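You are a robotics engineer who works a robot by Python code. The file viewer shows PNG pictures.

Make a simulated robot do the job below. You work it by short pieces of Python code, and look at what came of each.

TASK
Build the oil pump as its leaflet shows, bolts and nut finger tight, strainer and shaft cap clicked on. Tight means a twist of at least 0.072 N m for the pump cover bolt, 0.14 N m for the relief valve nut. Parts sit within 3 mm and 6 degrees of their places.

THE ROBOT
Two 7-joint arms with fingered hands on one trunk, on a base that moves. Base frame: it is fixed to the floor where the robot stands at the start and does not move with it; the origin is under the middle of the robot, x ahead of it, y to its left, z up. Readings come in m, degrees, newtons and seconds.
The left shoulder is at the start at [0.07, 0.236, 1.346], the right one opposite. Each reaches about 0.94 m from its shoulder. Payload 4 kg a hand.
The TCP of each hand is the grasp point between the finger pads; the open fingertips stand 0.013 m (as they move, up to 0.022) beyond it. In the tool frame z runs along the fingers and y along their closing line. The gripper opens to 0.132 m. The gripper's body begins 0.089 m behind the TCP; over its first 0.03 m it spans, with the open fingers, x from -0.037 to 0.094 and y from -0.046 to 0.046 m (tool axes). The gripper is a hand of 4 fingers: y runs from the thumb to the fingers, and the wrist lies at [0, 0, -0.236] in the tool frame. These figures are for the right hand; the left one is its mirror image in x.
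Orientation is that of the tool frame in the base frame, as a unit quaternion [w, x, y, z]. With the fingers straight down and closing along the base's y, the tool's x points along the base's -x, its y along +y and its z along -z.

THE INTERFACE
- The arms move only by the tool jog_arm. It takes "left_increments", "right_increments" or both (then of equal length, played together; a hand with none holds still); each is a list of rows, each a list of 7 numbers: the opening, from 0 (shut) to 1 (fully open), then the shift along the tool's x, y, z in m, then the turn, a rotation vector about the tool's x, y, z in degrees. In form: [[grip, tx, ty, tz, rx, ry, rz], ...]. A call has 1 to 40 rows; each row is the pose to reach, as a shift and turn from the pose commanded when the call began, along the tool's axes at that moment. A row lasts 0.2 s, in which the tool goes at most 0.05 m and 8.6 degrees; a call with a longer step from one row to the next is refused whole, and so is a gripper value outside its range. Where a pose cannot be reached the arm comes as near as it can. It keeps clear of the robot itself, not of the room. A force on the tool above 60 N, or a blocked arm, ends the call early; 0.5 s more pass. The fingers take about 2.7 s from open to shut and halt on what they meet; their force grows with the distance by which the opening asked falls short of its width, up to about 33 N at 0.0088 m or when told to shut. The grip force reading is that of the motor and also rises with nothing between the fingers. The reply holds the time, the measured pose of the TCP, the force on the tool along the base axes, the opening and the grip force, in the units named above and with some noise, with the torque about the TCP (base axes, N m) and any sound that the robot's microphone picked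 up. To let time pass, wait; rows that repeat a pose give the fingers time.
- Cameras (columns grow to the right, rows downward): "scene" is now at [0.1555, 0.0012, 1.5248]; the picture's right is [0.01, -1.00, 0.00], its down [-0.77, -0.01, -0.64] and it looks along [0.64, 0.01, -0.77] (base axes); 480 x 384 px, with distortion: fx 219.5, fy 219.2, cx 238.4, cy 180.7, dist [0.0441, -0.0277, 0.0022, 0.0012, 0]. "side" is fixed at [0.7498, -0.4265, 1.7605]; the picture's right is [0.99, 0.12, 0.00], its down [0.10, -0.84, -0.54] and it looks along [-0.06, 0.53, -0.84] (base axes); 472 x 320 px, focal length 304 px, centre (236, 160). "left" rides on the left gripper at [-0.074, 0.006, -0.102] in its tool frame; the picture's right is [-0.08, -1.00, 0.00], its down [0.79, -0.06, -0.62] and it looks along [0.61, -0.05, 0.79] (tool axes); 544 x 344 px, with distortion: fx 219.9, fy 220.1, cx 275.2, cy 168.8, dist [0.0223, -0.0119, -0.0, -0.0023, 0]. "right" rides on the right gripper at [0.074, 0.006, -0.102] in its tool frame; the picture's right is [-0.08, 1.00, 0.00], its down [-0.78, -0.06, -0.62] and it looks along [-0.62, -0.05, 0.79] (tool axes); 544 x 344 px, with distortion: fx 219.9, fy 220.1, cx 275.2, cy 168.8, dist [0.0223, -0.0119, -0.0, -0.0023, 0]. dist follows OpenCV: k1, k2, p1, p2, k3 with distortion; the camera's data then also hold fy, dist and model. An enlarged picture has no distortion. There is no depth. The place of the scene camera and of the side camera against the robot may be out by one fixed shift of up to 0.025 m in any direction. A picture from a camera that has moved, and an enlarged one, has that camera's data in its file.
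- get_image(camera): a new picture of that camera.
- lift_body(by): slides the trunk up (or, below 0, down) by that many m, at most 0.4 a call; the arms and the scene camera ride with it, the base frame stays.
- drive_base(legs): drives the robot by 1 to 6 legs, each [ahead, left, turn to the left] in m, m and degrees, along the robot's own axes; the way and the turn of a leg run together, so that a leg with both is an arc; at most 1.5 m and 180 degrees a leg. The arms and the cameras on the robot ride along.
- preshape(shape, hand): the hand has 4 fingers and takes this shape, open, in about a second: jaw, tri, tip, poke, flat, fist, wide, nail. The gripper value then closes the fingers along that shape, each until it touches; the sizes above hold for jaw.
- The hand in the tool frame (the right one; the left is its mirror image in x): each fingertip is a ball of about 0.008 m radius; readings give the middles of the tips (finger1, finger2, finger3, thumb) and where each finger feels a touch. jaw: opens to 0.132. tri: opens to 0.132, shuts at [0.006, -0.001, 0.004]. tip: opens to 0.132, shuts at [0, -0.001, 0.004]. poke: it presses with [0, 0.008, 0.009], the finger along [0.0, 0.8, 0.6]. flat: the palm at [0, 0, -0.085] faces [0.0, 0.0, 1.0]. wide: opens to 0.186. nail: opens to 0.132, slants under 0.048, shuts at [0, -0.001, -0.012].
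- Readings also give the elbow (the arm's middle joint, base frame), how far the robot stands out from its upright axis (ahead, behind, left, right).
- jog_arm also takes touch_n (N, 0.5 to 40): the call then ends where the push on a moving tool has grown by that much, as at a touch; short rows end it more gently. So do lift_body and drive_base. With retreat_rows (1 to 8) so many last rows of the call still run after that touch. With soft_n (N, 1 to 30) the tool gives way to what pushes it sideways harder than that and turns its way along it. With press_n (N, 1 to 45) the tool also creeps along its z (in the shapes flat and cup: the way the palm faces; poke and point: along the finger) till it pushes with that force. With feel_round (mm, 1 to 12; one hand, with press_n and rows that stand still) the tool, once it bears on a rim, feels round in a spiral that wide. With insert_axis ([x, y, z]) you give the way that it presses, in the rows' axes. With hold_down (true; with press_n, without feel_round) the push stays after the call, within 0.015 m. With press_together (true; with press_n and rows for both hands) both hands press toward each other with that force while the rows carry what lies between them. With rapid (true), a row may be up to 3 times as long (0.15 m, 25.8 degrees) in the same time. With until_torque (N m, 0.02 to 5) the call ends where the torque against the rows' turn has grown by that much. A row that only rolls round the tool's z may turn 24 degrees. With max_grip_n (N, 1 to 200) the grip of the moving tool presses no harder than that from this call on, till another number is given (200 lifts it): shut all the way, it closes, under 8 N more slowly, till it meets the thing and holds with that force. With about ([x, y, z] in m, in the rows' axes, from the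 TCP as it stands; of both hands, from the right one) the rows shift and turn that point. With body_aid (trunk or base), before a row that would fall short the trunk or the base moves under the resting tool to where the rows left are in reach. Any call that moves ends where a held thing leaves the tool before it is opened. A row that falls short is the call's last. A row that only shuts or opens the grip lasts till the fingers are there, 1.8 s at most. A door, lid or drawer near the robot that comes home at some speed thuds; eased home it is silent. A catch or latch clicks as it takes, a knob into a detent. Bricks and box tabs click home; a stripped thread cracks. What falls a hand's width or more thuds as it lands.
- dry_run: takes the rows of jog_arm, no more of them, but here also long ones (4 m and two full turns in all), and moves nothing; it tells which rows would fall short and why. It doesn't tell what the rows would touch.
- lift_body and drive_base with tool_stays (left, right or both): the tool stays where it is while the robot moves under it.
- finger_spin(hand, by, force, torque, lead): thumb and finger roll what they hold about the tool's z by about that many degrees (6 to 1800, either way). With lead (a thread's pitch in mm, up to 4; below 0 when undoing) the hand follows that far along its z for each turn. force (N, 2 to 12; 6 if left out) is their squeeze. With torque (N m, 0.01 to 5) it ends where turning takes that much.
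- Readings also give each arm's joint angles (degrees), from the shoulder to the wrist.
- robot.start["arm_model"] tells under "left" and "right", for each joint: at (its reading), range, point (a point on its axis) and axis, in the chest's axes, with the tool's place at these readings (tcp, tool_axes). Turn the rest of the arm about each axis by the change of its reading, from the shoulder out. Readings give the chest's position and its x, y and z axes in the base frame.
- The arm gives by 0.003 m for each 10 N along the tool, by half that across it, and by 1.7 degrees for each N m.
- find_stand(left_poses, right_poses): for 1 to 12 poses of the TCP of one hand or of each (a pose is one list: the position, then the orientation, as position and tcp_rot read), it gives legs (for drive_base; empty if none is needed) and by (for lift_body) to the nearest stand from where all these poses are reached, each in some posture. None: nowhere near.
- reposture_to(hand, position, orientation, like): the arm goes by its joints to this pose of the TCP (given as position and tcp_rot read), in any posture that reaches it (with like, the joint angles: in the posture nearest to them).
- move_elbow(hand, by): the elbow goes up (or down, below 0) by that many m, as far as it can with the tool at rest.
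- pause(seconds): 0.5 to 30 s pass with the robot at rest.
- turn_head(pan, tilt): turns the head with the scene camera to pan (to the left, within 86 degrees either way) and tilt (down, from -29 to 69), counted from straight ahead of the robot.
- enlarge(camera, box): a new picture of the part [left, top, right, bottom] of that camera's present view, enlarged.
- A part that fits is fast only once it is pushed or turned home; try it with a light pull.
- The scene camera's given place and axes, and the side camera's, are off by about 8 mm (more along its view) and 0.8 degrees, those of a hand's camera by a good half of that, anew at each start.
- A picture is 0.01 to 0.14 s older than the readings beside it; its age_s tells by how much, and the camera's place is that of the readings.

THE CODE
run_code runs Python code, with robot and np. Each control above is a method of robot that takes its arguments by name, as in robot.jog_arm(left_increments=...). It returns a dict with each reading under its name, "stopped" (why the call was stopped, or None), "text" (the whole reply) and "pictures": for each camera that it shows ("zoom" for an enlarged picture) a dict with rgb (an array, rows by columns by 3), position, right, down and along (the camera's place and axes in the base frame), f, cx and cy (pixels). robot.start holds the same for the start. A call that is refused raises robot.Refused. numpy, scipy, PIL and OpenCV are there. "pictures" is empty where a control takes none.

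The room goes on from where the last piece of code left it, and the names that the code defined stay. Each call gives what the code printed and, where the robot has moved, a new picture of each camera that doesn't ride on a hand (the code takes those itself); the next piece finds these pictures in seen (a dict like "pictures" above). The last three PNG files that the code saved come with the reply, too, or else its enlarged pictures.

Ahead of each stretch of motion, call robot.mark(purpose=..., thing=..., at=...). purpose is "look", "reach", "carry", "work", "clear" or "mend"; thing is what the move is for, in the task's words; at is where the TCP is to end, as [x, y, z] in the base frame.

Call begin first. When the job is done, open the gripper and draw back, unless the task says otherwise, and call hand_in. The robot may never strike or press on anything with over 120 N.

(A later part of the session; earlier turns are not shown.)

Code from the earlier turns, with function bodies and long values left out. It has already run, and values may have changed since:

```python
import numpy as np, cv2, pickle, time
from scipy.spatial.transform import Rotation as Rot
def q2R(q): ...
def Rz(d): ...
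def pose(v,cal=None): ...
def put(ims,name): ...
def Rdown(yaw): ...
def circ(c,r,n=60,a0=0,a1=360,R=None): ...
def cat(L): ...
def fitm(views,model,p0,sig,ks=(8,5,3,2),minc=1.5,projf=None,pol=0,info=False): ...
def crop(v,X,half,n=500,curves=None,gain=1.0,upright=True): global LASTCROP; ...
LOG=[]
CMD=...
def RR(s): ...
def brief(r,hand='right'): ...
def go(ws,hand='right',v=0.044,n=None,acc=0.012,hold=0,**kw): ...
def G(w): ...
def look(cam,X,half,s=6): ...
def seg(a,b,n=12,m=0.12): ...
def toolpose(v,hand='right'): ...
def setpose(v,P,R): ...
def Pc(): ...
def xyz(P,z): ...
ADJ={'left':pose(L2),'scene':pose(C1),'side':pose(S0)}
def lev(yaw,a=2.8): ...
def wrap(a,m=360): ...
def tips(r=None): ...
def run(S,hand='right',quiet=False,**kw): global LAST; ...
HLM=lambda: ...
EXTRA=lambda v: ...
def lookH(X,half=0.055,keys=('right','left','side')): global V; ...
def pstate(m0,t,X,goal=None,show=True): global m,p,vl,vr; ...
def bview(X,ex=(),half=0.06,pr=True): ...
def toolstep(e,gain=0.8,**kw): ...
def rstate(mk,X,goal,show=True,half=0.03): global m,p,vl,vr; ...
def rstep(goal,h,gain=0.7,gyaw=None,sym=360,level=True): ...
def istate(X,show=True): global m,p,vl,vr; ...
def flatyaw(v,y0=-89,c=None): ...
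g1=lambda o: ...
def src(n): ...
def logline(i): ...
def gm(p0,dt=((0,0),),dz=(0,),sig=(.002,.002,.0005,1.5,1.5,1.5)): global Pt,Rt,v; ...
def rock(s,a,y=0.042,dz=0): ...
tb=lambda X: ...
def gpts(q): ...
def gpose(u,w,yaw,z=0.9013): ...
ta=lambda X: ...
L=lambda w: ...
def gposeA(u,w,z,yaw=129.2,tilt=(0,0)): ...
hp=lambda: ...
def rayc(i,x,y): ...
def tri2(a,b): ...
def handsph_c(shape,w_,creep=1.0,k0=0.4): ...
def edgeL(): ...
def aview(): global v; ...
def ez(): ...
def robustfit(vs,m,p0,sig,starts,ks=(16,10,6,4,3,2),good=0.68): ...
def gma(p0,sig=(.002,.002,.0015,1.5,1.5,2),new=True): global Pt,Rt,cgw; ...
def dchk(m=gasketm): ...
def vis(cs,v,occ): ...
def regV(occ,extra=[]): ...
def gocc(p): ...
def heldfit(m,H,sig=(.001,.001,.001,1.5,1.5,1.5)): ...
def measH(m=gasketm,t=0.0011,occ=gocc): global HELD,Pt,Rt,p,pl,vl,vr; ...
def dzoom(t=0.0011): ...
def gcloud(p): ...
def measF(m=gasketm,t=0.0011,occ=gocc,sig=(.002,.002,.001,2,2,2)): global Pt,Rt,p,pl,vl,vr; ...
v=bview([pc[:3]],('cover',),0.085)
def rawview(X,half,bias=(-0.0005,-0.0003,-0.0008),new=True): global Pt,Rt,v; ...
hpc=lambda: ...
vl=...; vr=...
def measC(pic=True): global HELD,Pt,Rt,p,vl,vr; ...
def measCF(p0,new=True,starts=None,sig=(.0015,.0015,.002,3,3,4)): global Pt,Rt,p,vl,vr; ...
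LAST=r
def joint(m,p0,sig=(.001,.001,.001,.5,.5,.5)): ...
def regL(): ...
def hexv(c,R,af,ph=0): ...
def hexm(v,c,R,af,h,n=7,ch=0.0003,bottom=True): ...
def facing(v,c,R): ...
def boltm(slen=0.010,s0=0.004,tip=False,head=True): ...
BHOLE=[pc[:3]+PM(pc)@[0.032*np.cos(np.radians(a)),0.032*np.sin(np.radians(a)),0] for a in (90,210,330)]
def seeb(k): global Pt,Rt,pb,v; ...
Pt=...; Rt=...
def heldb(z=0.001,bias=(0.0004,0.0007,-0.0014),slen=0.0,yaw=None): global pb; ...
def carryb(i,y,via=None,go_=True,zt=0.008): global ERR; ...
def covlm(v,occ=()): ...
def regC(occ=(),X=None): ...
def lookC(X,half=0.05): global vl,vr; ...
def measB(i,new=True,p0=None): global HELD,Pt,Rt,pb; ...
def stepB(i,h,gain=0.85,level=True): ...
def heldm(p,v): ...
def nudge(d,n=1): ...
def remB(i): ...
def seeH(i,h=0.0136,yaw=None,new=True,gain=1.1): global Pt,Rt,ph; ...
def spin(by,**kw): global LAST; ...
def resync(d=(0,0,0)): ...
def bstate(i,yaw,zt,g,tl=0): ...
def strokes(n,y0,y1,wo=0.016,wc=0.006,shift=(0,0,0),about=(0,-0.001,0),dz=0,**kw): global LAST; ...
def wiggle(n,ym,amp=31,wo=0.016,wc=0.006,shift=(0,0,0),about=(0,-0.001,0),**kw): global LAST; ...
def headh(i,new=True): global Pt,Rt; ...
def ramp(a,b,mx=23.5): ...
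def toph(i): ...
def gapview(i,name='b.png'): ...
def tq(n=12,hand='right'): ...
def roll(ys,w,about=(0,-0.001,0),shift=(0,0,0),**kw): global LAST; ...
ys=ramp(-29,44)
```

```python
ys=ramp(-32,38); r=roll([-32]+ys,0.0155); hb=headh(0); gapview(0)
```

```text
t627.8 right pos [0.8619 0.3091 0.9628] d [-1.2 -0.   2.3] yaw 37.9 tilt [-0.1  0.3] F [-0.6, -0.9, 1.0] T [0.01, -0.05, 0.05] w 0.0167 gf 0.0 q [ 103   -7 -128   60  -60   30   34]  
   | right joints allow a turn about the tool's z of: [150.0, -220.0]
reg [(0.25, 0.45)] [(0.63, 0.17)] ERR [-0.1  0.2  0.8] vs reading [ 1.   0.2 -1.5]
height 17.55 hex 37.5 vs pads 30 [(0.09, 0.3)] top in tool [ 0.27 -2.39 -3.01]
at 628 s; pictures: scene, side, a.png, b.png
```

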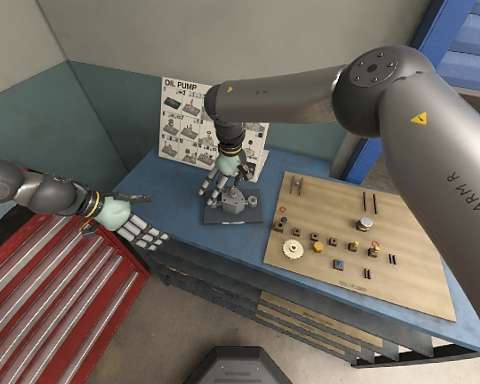

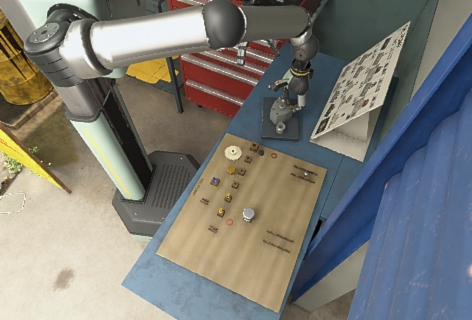

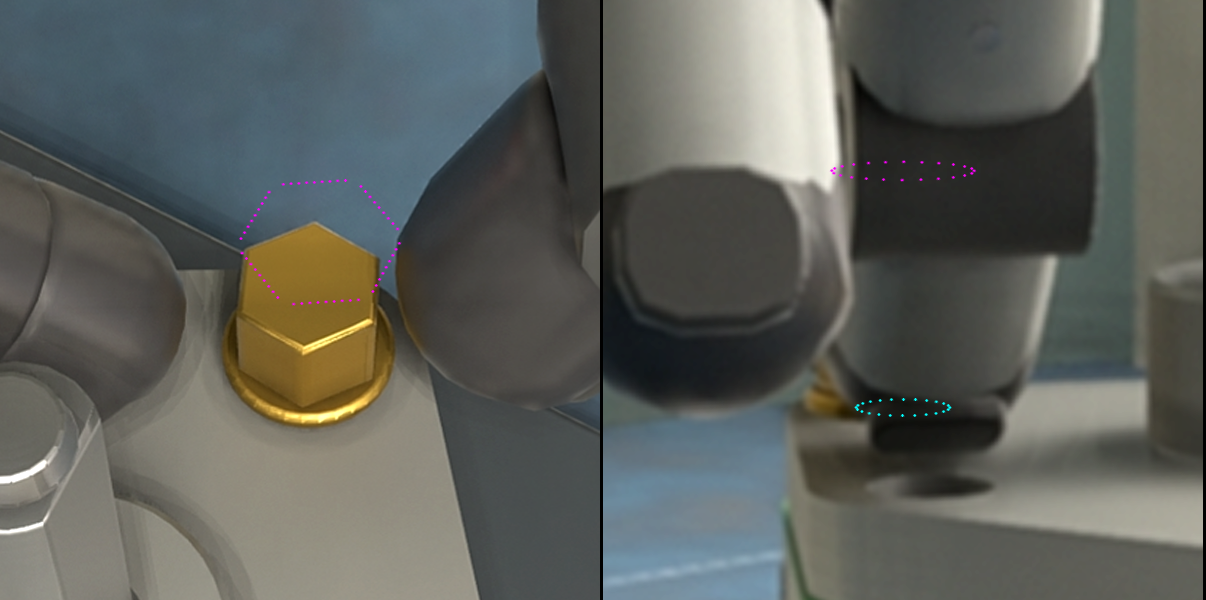

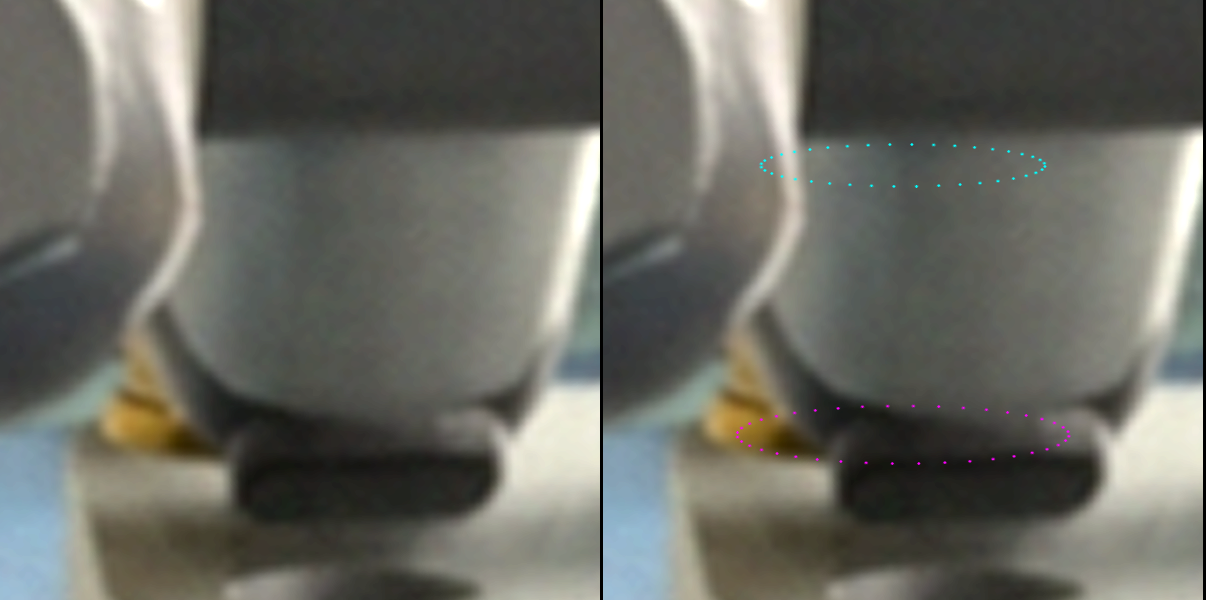

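```python
def hexyaw(i,h=0.0098):
    global Pt,Rt
    Pt,Rt=toolpose(vr)
    def mh(p,v):
        Vt=hexv(BHOLE[i]+[p[0],p[1],h-0.0002],Rz(p[2]),0.0101); return cat([seg(Vt[k],Vt[k+1],9,.12) for k in range(6)])
    b2=max((fitm([vr],mh,[0,0,y],(.001,.001,12),(14,8,5,3,2)) for y in (0,15,30,45)),key=lambda x:x[1][0][0])
    e=(BHOLE[i]+[b2[0][0],b2[0][1],h]-Pt)@Rt; X=BHOLE[i]+[0,0,0.008]
    put([crop(vr,X,0.022,600,[mh(b2[0],vr)],gain=1.1),crop(vl,X,0.022,600,[circ(BHOLE[i]+[0,0,h],.0052,24)],gain=1.5)],'a.png')
    print('hex %.1f'%(b2[0][2]%60),'vs pads %.0f'%wrap(b2[0][2]-CMD['right']['yaw']-90,60),b2[1],'top in tool',np.round(e*1000,2)); return b2[0][2]%60,e
hx=hexyaw(0)
r=roll([38,38],[0.0155,0.004],shift=(0.0007,-0.0008,-0.0003)); tips()
r=roll(list(np.arange(34,-41,-6.)),0.004,until_torque=0.11); tips()
lookC(BHOLE[0]+[0,0,0.012],0.045); regC(); X=BHOLE[0]+[0,0,0.008]; put([crop(vr,X,0.022,600,gain=1.3),crop(vl,X,0.022,600,gain=1.5)],'a.png'); put(np.zeros((8,8,3),np.uint8),'b.png')
```

```text
hex 59.7 vs pads -8 [(0.74, 0.34)] top in tool [-1.15 -1.81  4.73]
t629.3 right pos [0.8617 0.3096 0.9643] d [-2.1  1.3  4.1] yaw 37.8 tilt [0.  0.3] F [-0.2, 2.5, 3.0] T [0.04, 0.04, 0.04] w 0.006 gf 11.3 q [ 103   -7 -128   60  -60   30   33]  
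   | right_touch: [-, [0.0003, 0.003, 0.01], -, [0.0002, -0.0051, 0.0086]]
   | right joints allow a turn about the tool's z of: [150.0, -220.0]
tips [[90.0, -2.5], [5.6, 3.3], [90.4, -2.6], [-5.8, 0.1]]
t631.6 right pos [0.8653 0.3101 0.9678] d [0.8 1.6 7.6] yaw -8.5 tilt [ 0.1 -0.1] F [1.2, 0.1, 1.4] T [0.03, 0.01, -0.01] w 0.0046 gf 0.0 q [  98   -5 -116   56  -71   21   71] STOP: stopped in row 10 (right hand): the held thing left the tool; the commanded pose is now the measured one
   | right joints allow a turn about the tool's z of: [110.0, -270.0]
   | stopped in row 10 (right hand): the held thing left the tool; the commanded pose is now the measured one
tips [[99.9, -10.4], [11.0, 5.5], [102.7, -11.8], [-12.4, 3.6]]
reg [(0.4, 0.32)] [(0.69, 0.25)] ERR [2.5 1.5 5.4] vs reading [ 1.7 -0.1 -2.2]
at 632 s; pictures: scene, side, a.png, b.png
```

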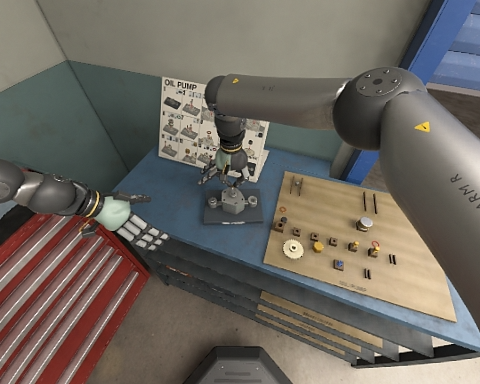

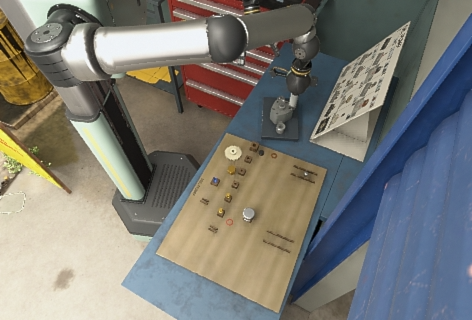

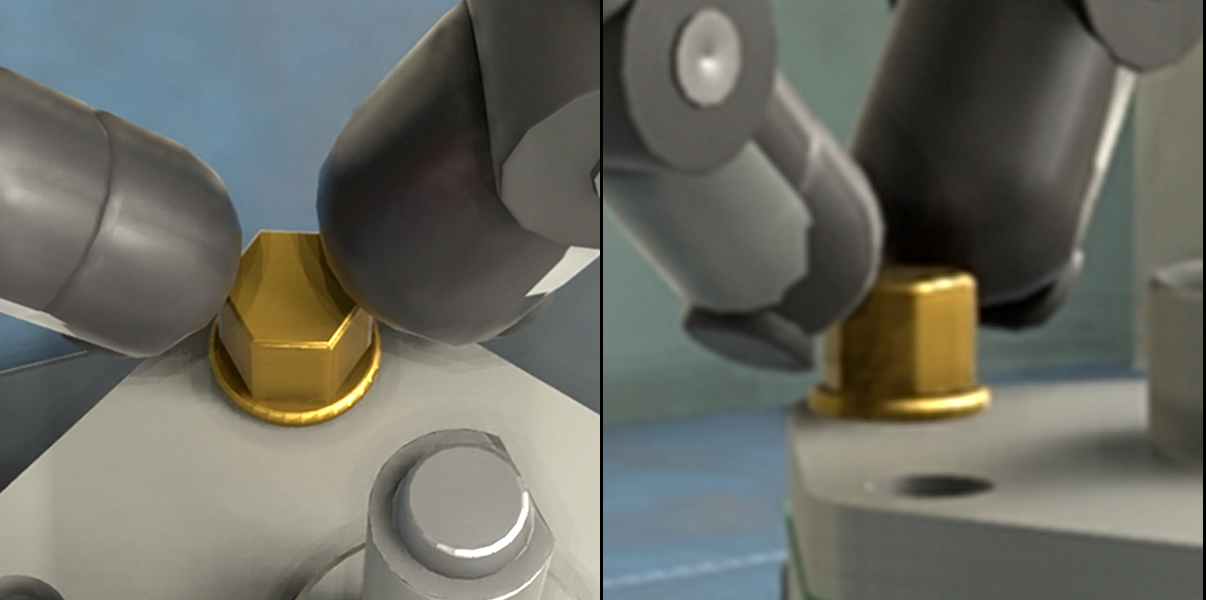

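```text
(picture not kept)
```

```python
resync(); s=CMD['right']
w=dict(s,P=s['P']+[-0.0020,-0.0004,-0.0040],yaw=19.5,g=G(0.0155),tilt=np.zeros(3))
robot.mark(purpose='mend',thing='pump cover bolt 1',at=list(map(float,w['P'])))
S=[dict(s,g=G(0.0155))]+[dict(w,P=s['P']+(w['P']-s['P'])*f,yaw=s['yaw']+(19.5-s['yaw'])*g) for f,g in ((0.1,0.2),(0.3,0.5),(0.65,0.8),(1,1))]
r=run(S)
r=run([CMD['right']]*5,press_n=12); tips(); print(r['text'][-400:])
lookC(BHOLE[0]+[0,0,0.012],0.045); regC(); hx=hexyaw(0)
```

```text
t634.0 right pos [0.863  0.3069 0.9628] d [-0.3 -2.8 -1. ] yaw 19.7 tilt [ 0.  -0.1] F [-0.6, -0.4, 0.1] T [0.0, 0.01, -0.01] w 0.0145 gf 0.0 q [ 100   -5 -121   58  -66   25   47]  
   | right joints allow a turn about the tool's z of: [140.0, -240.0]
t635.1 right pos [0.8633 0.312  0.9608] d [ 0.   2.3 -3. ] yaw 19.6 tilt [ 0.7 -0.1] F [-0.5, 3.8, 10.1] T [0.18, 0.08, 0.01] w 0.0178 gf 0.1 q [  99   -5 -121   58  -66   24   47]  
   | left_mean force: [-0.27, 0.02, 0.07]
   | right_mean force: [-0.59, 2.15, 8.73]
   | right_touch: [-, [0.0031, 0.0143, 0.0139], -, -]
   | right joints allow a turn about the tool's z of: [140.0, -240.0]
tips [[99.9, -10.4], [17.4, 4.6], [102.7, -11.8], [-17.0, 3.7]]
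7, 24.5, 46.6]
right_elbow: [0.6567, 0.1165, 1.3576]
right joints allow a turn about the tool's z of: [140.0, -240.0]
trunk travel left (down, up): [-0.799, 0.141]
robot x, y, heading: [0.2478, 0.288, 0.0]
stands out: [0.669, 0.288, 0.642, 0.296]
chest position: [0.2492, 0.2931, 1.3196]
chest axes: [[1.0, 0.0013, -0.0023], [-0.0013, 1.0, -0.0022], [0.0023, 0.0023, 1.0]]
head pan, tilt: [0.6, 50.0]
reg [(0.34, 0.28)] [(0.62, 0.25)] ERR [ 1.9  3.  -4.7] vs reading [ 1.9  0.7 -1.7]
hex 41.5 vs pads -8 [(0.52, 0.34)] top in tool [ 1.89 -2.49  2.44]
at 635 s; pictures: scene, side, a.png
```

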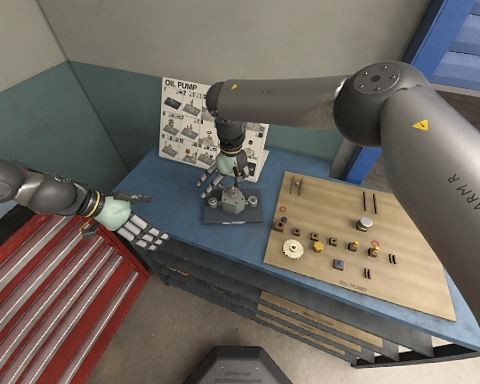

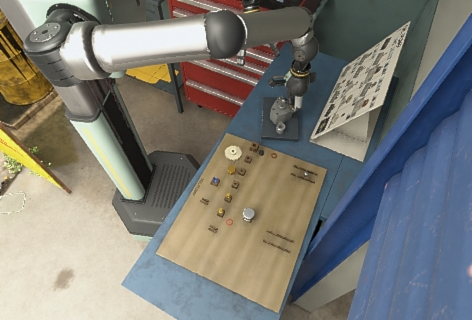

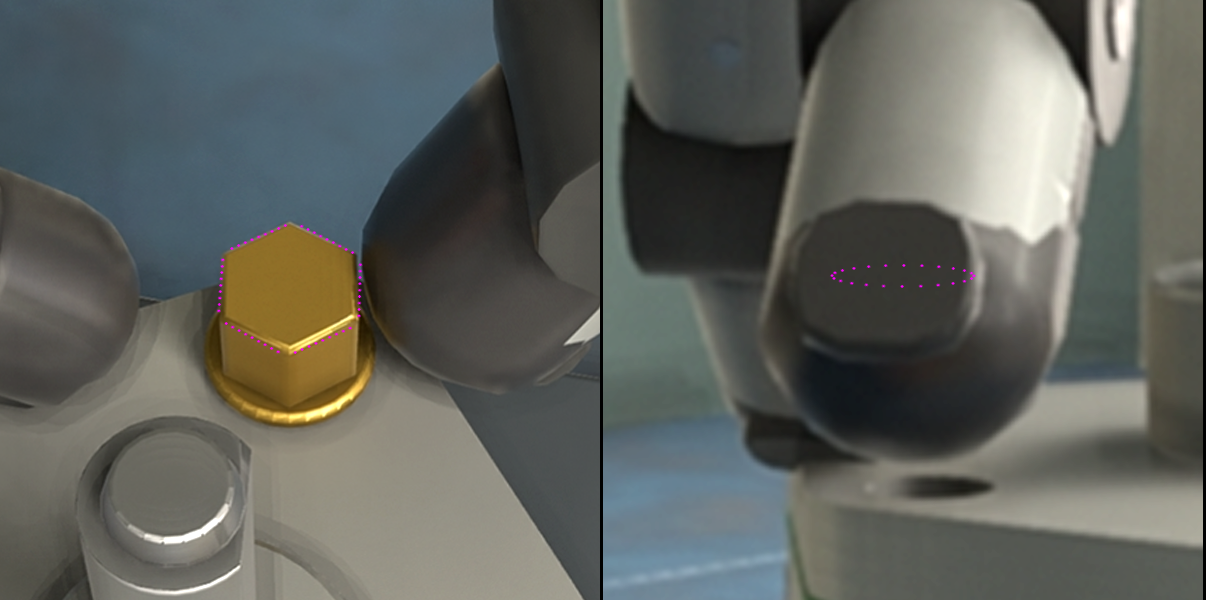

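```python
CMD['right']['P'][2]=0.9578
r=roll([14,14,14,14],[0.0155,0.003,0.003,0.003],shift=(-0.001,-0.001,0),press_n=12,max_grip_n=18); tips()
def peek(i):
    lookC(BHOLE[i]+[0,0,0.012],0.045); regC(); X=BHOLE[i]+[0,0,0.008]; Pt,Rt=toolpose(vr)
    print('top in tool',np.round((BAX[i]+[0,0,0.0098]-Pt)@Rt*1000,2)); put([crop(vr,X,0.022,600,gain=1.4),crop(vl,X,0.022,600,gain=1.5)],'a.png')
BAX=[b+[0.0004,-0.0002,0] for b in BHOLE]; peek(0)
```

```text
t636.9 right pos [0.8619 0.3071 0.96  ] d [-0.5 -1.6  2.2] yaw 14.2 tilt [ 0.3 -0.3] F [1.8, -0.7, 8.9] T [0.01, -0.02, 0.06] w 0.0086 gf 17.4 q [  99   -5 -120   58  -67   23   51]  
   | left_mean force: [-0.1, 0.18, 0.07]
   | right_mean force: [1.19, 0.56, 11.85]
   | right joints allow a turn about the tool's z of: [130.0, -240.0]
tips [[93.3, -4.9], [9.3, 3.2], [99.0, -9.4], [-7.7, 1.1]]
reg [(0.24, 0.51)] [(0.52, 0.33)] ERR [ 2.8 -2.3  1.1] vs reading [ 3.3 -0.7 -1.1]
top in tool [-0.21  2.42  2.28]
at 637 s; pictures: scene, side, a.png
```

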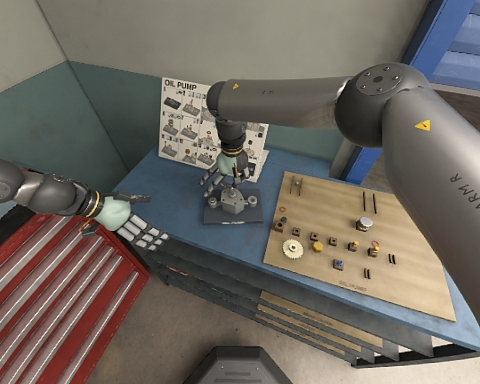

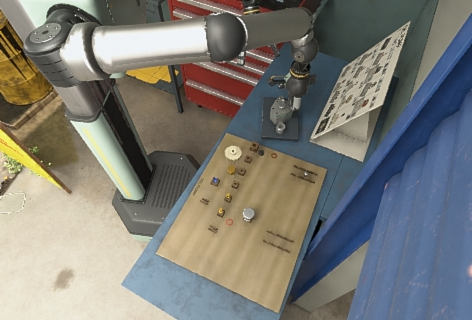

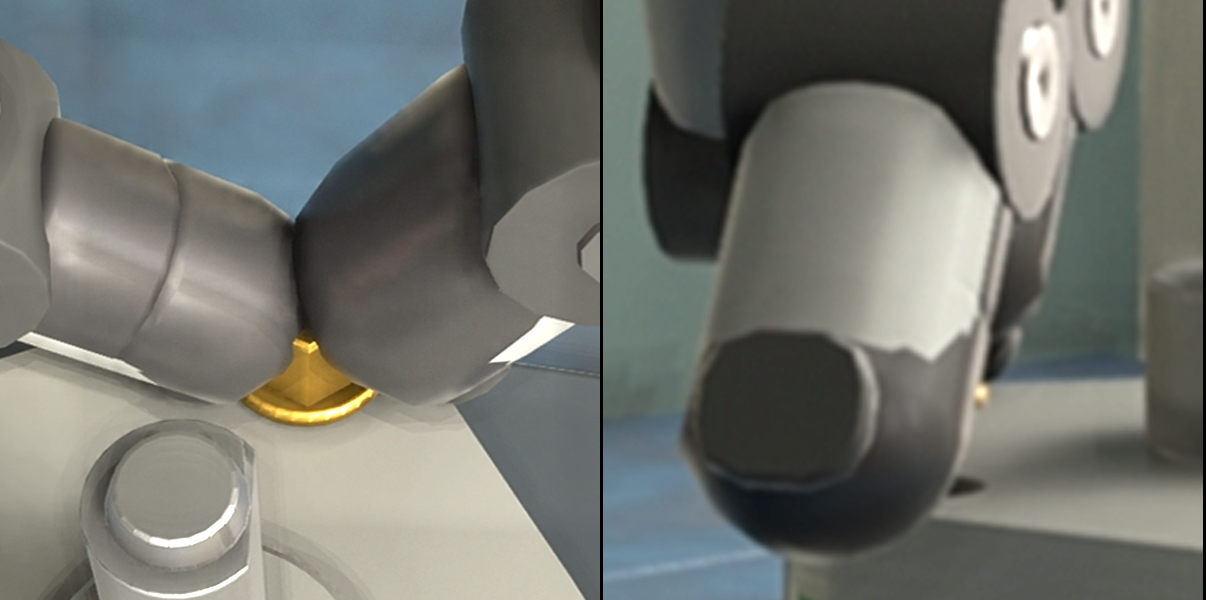

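```python
robot.mark(purpose='work',thing='pump cover bolt 1',at=list(map(float,LAST['right_position'])))
r=roll([10,3,-4,-11,-18,-25],0.003,press_n=12,until_torque=0.13); tips(); print(r['stopped']); peek(0)
```

```text
t638.0 right pos [0.8644 0.3034 0.9699] d [ 1.9 -5.3 12.1] yaw 9.3 tilt [0.3 0. ] F [1.1, -3.1, 7.9] T [0.02, 0.01, 0.02] w 0.0063 gf 18.2 q [  99   -4 -118   57  -69   23   54] STOP: stopped in row 3 (right hand): the held thing left the tool; the commanded pose is now the measured one
   | right joints allow a turn about the tool's z of: [130.0, -250.0]
   | stopped in row 3 (right hand): the held thing left the tool; the commanded pose is now the measured one
tips [[91.3, -3.1], [4.8, 2.6], [89.6, -2.3], [-5.4, -1.0]]
stopped in row 3 (right hand): the held thing left the tool; the commanded pose is now the measured one
reg [(0.3, 0.57)] [(0.52, 0.44)] ERR [ 4.7 -4.9 10.3] vs reading [ 2.8  0.5 -1.8]
top in tool [ 1.6   5.22 11.56]
at 638 s; pictures: scene, side, a.png
```

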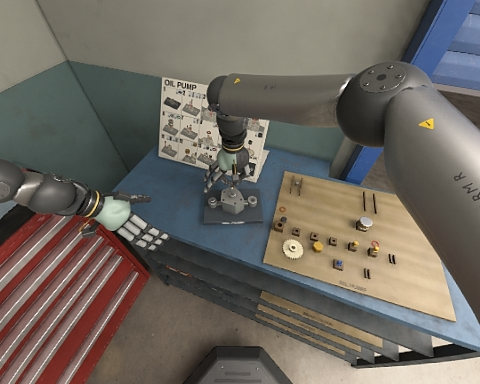

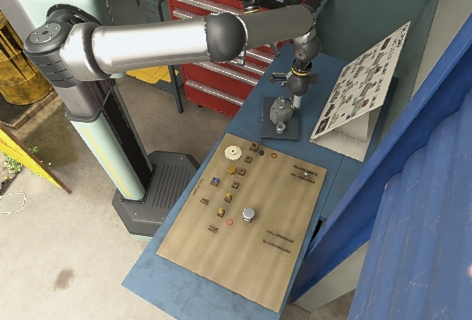

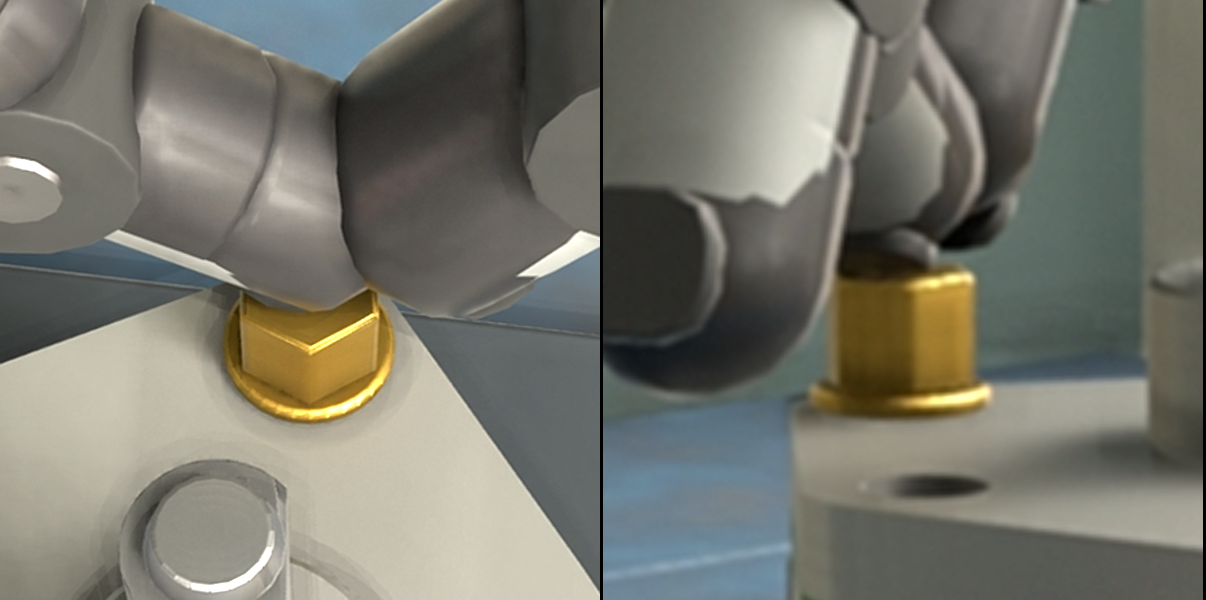

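```python
hx=hexyaw(0); resync(); s=CMD['right']
Pg=np.array([0.8634,0.3094,0.9612])
robot.mark(purpose='mend',thing='pump cover bolt 1',at=list(map(float,Pg)))
w=dict(s,P=Pg,yaw=15,g=G(0.0155),tilt=np.zeros(3))
S=[dict(w,P=xyz(s['P']*0.5+Pg*0.5,s['P'][2]+0.001),yaw=12,g=G(0.017))]*1+[dict(w,P=xyz(Pg,s['P'][2]),g=G(0.017))]*2+[dict(w,P=xyz(Pg,z),g=G(0.017)) for z in (0.967,0.9635,0.9612)]
r=run(S,max_grip_n=10); tips(); lookC(BHOLE[0]+[0,0,0.012],0.045); regC(); hx=hexyaw(0)
```

```text
hex 42.9 vs pads 4 [(0.37, 0.38)] top in tool [ 1.06  5.04 11.56]
t639.7 right pos [0.8625 0.3147 0.9608] d [-0.9  5.3 -0.4] yaw 15.1 tilt [ 0.4 -0.3] F [-0.5, 1.5, 7.5] T [0.06, 0.04, 0.02] w 0.0192 gf 0.0 q [  98   -6 -119   57  -68   23   50]  
   | right joints allow a turn about the tool's z of: [130.0, -240.0]
tips [[101.5, -11.4], [17.0, 4.0], [102.2, -11.8], [-19.2, 3.4]]
reg [(0.27, 0.69)] [(0.54, 0.34)] ERR [ 1.3  4.  -1.4] vs reading [ 2.2 -1.3 -1. ]
hex 37.3 vs pads -8 [(0.43, 0.45)] top in tool [ 1.37 -5.14  3.11]
at 640 s; pictures: scene, side, a.png
```

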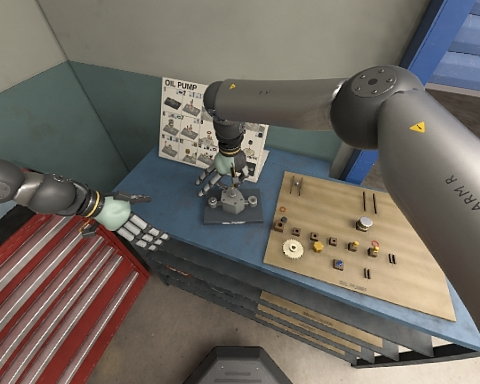

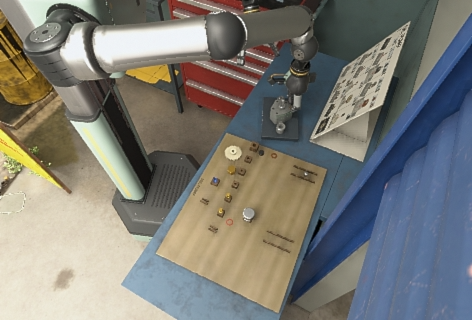

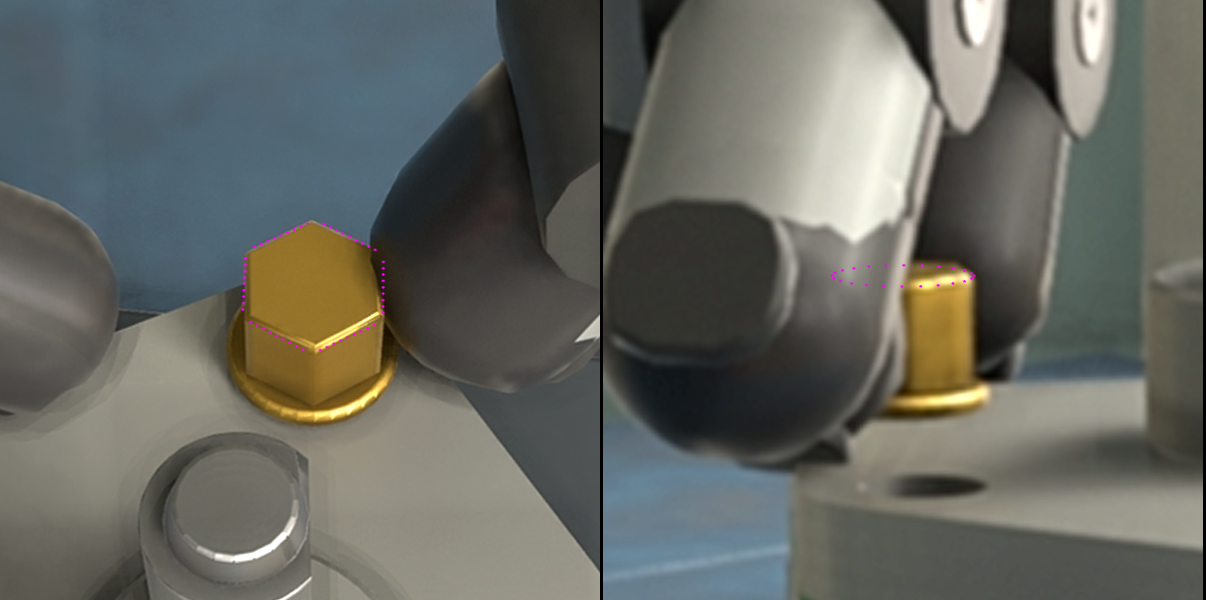

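```python
CMD['right']['P']=np.array([0.8633,0.3138,0.9578])
r=go(dict(P=Pc()+[-0.0002,-0.0038,0.0018]),n=3,acc=0.002); tips()
def hexyaw(i,h=0.0098,new=True,save=True):
    """hex yaw and place in the tool, from the right camera alone"""
    global Pt,Rt
    rawview([BAX[i]+[0,0,0.008]],0.022,bias=(0.002,0,-0.0015),new=new); Pc_=pose(v)[0]
    def mh(p,v):
        c=BAX[i]+[p[0],p[1],h]; Vt=hexv(c-[0,0,.0002],Rz(p[2]),0.0100); return cat([seg(Vt[k],Vt[k+1],11,.12) for k in range(6)])
    b2=max((fitm([v],mh,[dx,dy,y],(.002,.002,12),(18,10,6,4,3,2)) for y in (0,20,40) for dx,dy in ((0,0),(.0012,0),(-.0012,0),(0,.0012),(0,-.0012))),key=lambda x:x[1][0][0])
    c=BAX[i]+[b2[0][0],b2[0][1],h]; e=(c-Pt)@Rt
    if save: put([crop(v,c-[0,0,.003],0.016,520,gain=1.2),crop(v,c-[0,0,.003],0.016,520,[mh(b2[0],v)],gain=1.2)],'a.png')
    print('hex %.1f'%(b2[0][2]%60),'vs pads %.0f'%wrap(b2[0][2]-CMD['right']['yaw']-90,60),b2[1],'top in tool',np.round(e*1000,2)); return b2[0][2]%60,e
hx=hexyaw(0)
```

```text
t640.7 right pos [0.8638 0.3105 0.9616] d [0.7 0.5 2. ] yaw 15.1 tilt [ 0.3 -0.3] F [0.2, 1.3, 4.8] T [0.06, 0.03, -0.01] w 0.0183 gf 0.0 q [  98   -5 -119   58  -68   22   50]  
   | right joints allow a turn about the tool's z of: [130.0, -240.0]
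tips [[101.5, -11.4], [17.6, 5.0], [103.1, -11.7], [-19.2, 3.4]]
hex 41.4 vs pads -4 [(0.67, 0.25)] top in tool [ 0.63 -1.03  3.49]
at 641 s; pictures: scene, side, a.png
```

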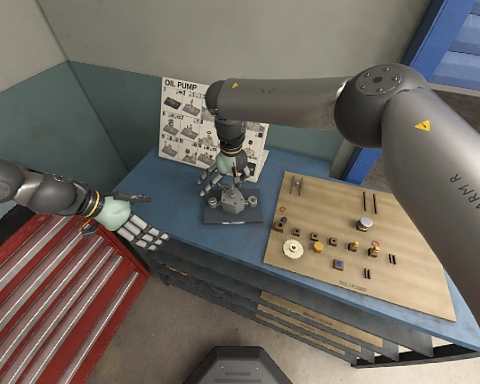

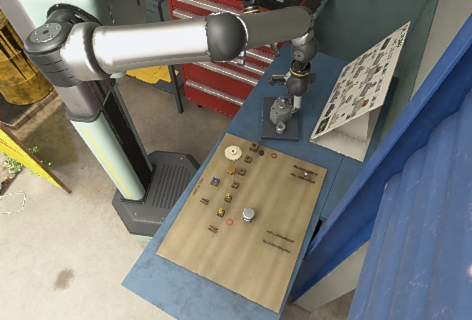

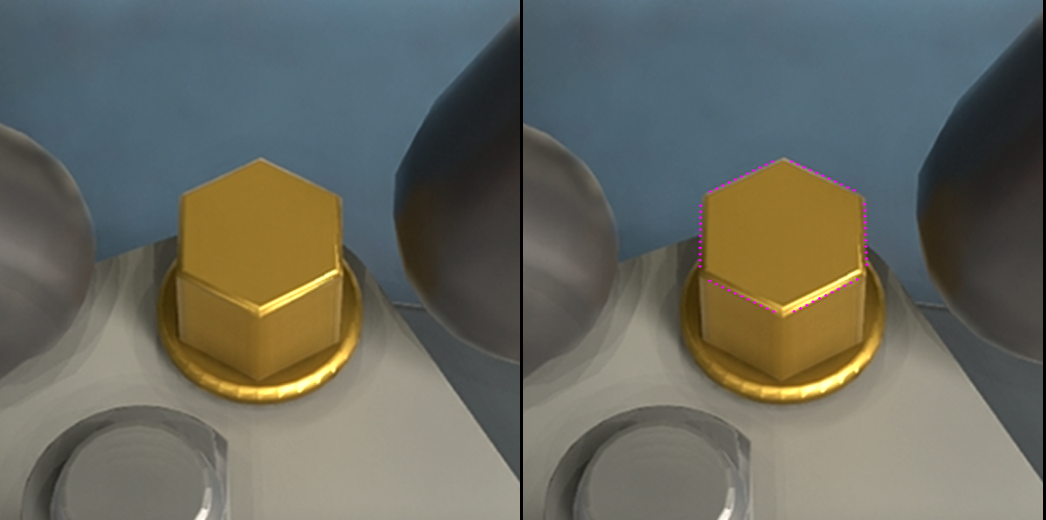

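```python
robot.mark(purpose='work',thing='pump cover bolt 1',at=list(map(float,LAST['right_position'])))
r=roll([15,-8,-31,-41,-41],[0.006,0.006,0.006,0.006,0.0165],max_grip_n=9,until_torque=0.10); tips(); hx=hexyaw(0)
```

```text
t643.0 right pos [0.8629 0.3056 0.9617] d [-1.1 -4.2  2.1] yaw -40.9 tilt [-0.3 -0. ] F [-0.6, -1.7, 6.8] T [-0.08, 0.07, -0.01] w 0.0168 gf 0.0 q [  96   -5 -115   55  -72   19  102]  
   | right joints allow a turn about the tool's z of: [80.0, -300.0]
tips [[101.5, -11.4], [16.5, 5.1], [102.0, -11.5], [-17.2, 3.5]]
hex 30.2 vs pads -19 [(0.58, 0.27)] top in tool [2.51 1.26 3.58]
at 643 s; pictures: scene, side, a.png
```

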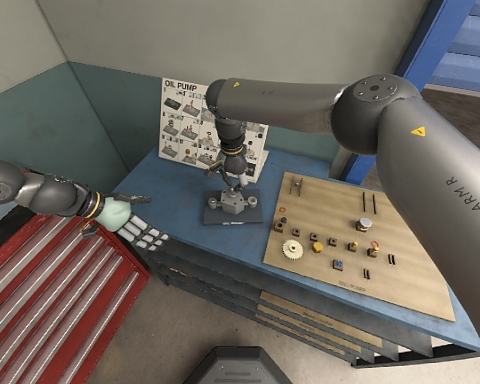

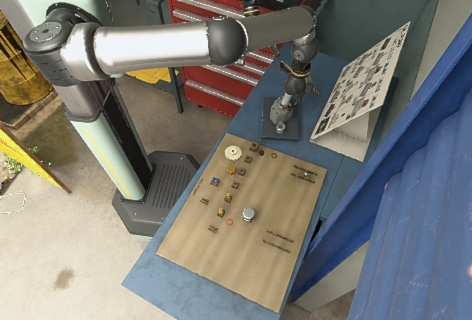

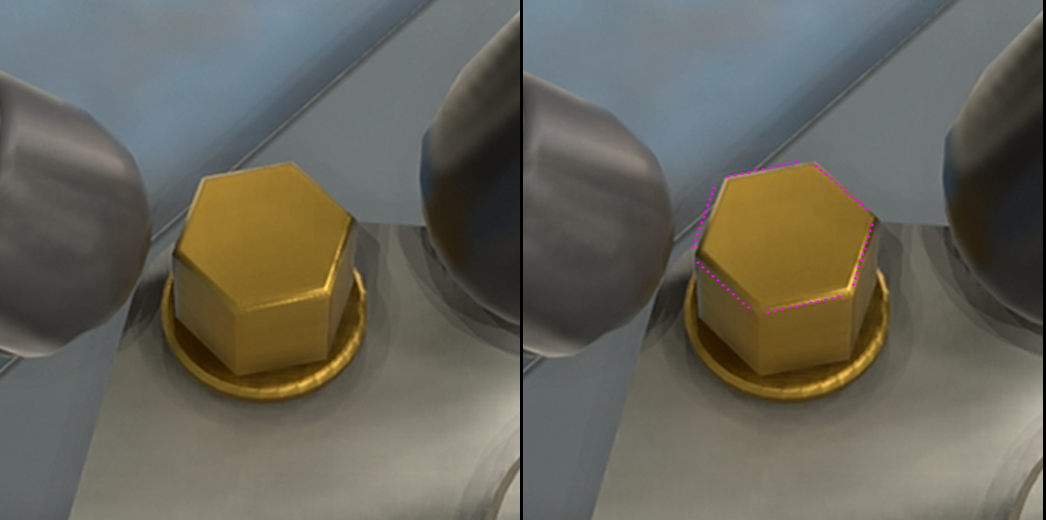

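```python
r=roll([-33,-15,1,1],[0.0165,0.0165,0.0165,0.006],shift=(0,0.0005,0.0005),max_grip_n=8); print(np.round(np.array(r['right_fingertips'])[[1,3]]*1000,1).tolist())
r=roll([-6,-14,-21,-21,-21],0.006); print(np.round(np.array(r['right_fingertips'])[[1,3]]*1000,1).tolist())
r=robot.pause(seconds=1.0); LAST=r; brief(r); print(np.round(np.array(r['right_fingertips'])[[1,3]]*1000,1).tolist()); print([k for k in r if 'mean' in k]); peek(0)
```

```text
t644.9 right pos [0.8638 0.3106 0.9656] d [0.5 0.1 5.5] yaw 1.1 tilt [ 0.2 -0.1] F [0.0, 1.4, 10.4] T [0.03, -0.01, 0.0] w 0.0116 gf 8.0 q [ 100   -6 -122   58  -65   25   66]  
   | right joints allow a turn about the tool's z of: [120.0, -260.0]
[[0.0, 7.6, 1.8], [0.1, -7.9, -0.2]]
t646.5 right pos [0.8648 0.309  0.9661] d [ 1.1 -1.5  6. ] yaw -20.9 tilt [ 0.3 -0.2] F [2.6, 0.2, 11.5] T [0.02, 0.04, 0.0] w 0.0118 gf 7.7 q [  98   -5 -119   56  -69   23   85]  
   | left_mean force: [-0.1, -0.17, 0.11]
   | right_mean force: [1.66, 0.16, 14.6]
   | right joints allow a turn about the tool's z of: [100.0, -280.0]
[[0.0, 7.6, 1.8], [0.1, -7.9, -0.2]]
t647.5 right pos [0.8646 0.3092 0.9661] d [ 0.9 -1.3  6. ] yaw -20.8 tilt [ 0.3 -0.2] F [1.6, 0.5, 10.7] T [0.0, 0.03, 0.01] w 0.0118 gf 8.2 q [  98   -5 -119   56  -69   23   85]  
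   | left_mean force: [-0.11, 0.29, 0.15]
   | right_mean force: [2.0, -0.08, 14.04]
[[0.0, 7.6, 1.8], [0.1, -7.9, -0.2]]
['left_mean force', 'right_mean force']
reg [(0.27, 0.4)] [(0.63, 0.33)] ERR [ 3.5 -1.1  3.8] vs reading [ 2.6  0.1 -2.2]
top in tool [ 2.14 -1.38  7.24]
at 648 s; pictures: scene, side, a.png
```

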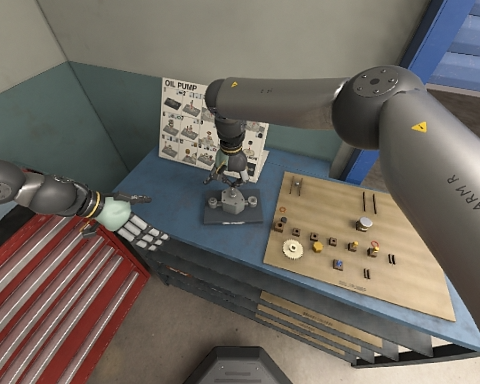

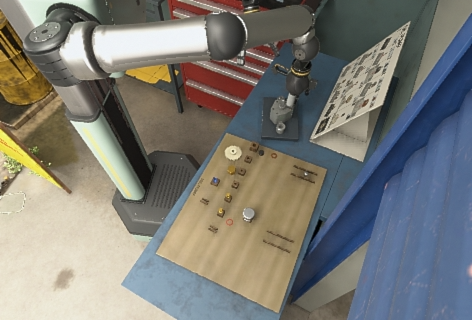

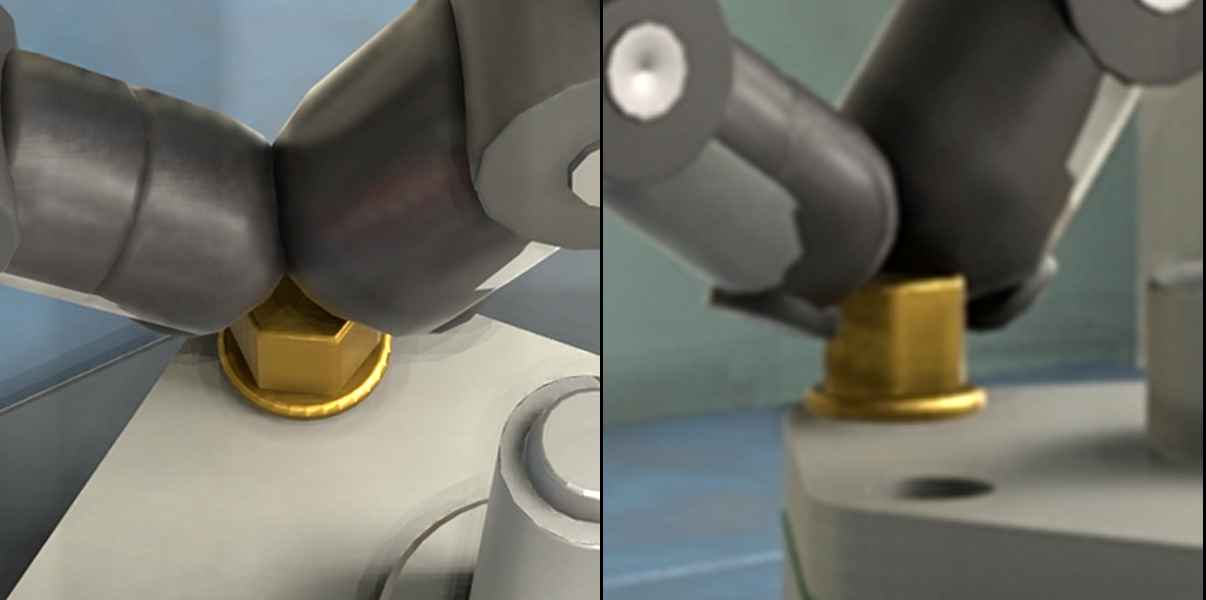

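```python
PP=np.array([0,-0.001,0.0025]); CB=np.array([0.8628,0.3083])
def tstate(c,yaw,z,g,tl=7):
    t=lev(yaw,tl); R=RR(dict(yaw=yaw,tilt=t)); P=xyz(c,0)-R@PP; P[2]=z; return dict(P=P,yaw=yaw,tilt=t,g=G(g))
s=CMD['right']; robot.mark(purpose='mend',thing='pump cover bolt 1',at=[0.8645,0.3095,0.958])
S=[dict(s,g=G(0.016),P=s['P']+[0,0,0.002])]+[tstate(CB,y,z,0.016,tl) for y,z,tl in ((-15,0.963,2),(-8,0.963,4.5),(-1,0.9625,6.5),(2,0.960,7),(2,0.957,7),(2,0.954,7),(2,0.952,7),(2,0.952,7),(2,0.952,7))]
r=run(S); print(np.round(np.array(r['right_fingertips'])[[1,3]]*1000,1).tolist()); hx=hexyaw(0); peek(0)
```

```text
t650.0 right pos [0.8652 0.307  0.9579] d [ 2.4 -2.   5.9] yaw 2.3 tilt [ 7.1 -0.3] F [4.7, -0.3, 11.6] T [-0.06, 0.0, 0.1] w 0.0171 gf 6.0 q [  99    1 -119   64  -60   23   65]  
   | left_mean force: [0.02, 0.32, -0.12]
   | right_mean force: [3.29, -0.5, 14.1]
   | right joints allow a turn about the tool's z of: [120.0, -260.0]
[[0.0, 10.5, 1.7], [-0.3, -12.4, 0.4]]
hex 27.3 vs pads -5 [(0.55, 0.34)] top in tool [ 2.1   0.1  -0.21]
reg [(0.21, 0.64)] [(0.52, 0.32)] ERR [ 4.4 -1.7  3.9] vs reading [ 2.   0.3 -2. ]
top in tool [ 2.35  1.74 -0.45]
at 651 s; pictures: scene, side, a.png
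```

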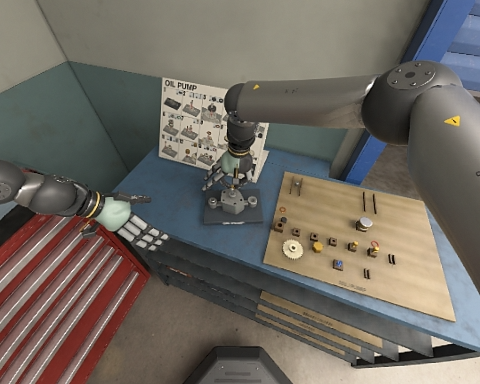

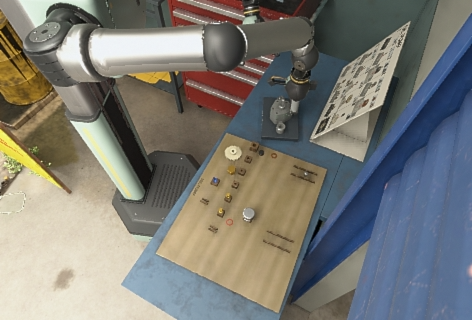

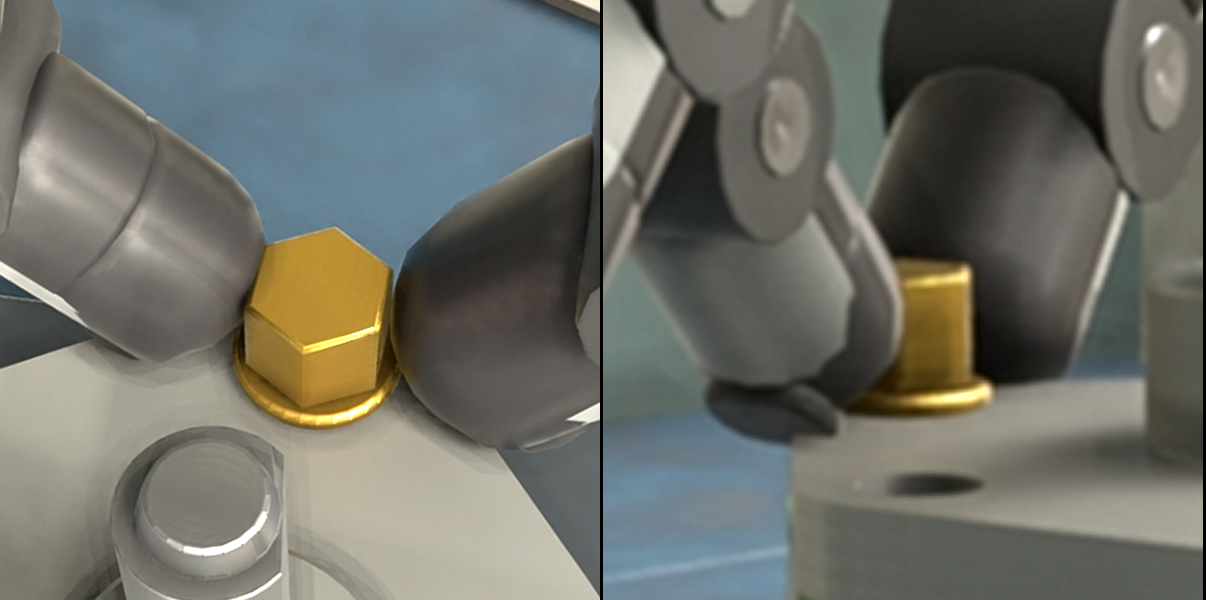

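```python
robot.mark(purpose='work',thing='pump cover bolt 1',at=[0.8645,0.3085,0.957])
c=CB+[-0.0012,0]
S=[tstate(c,y,z,0.002) for y,z in ((0,0.951),(-2,0.950),(-2.5,0.950),(-10,0.950),(-17,0.950),(-22,0.950),(-22,0.950),(-22,0.950))]
def tp_(r): print(np.round(np.array(r['right_fingertips'])[[1,3]]*1000,1).tolist())
r=run(S,max_grip_n=15); tp_(r); peek(0)
```

```text
t652.1 right pos [0.8689 0.2977 0.9586] d [0. 0. 0.] yaw -6.2 tilt [ 6.6 -1.5] F [-0.2, -6.4, 0.2] T [0.37, -0.02, 0.0] w 0.0069 gf 14.9 q [  98    3 -117   65  -62   20   72] STOP: stopped in row 5 (right hand): the held thing left the tool; the commanded pose is now the measured one
   | right joints allow a turn about the tool's z of: [110.0, -270.0]
   | stopped in row 5 (right hand): the held thing left the tool; the commanded pose is now the measured one
[[0.8, 1.0, 0.5], [0.0, -10.3, 1.5]]
reg [(0.23, 0.56)] [(0.54, 0.42)] ERR [ 2.3 -1.7 -1.1] vs reading [ 2.3 -1.7 -1.1]
top in tool [ 7.76 11.9   2.14]
at 652 s; pictures: scene, side, a.png
```

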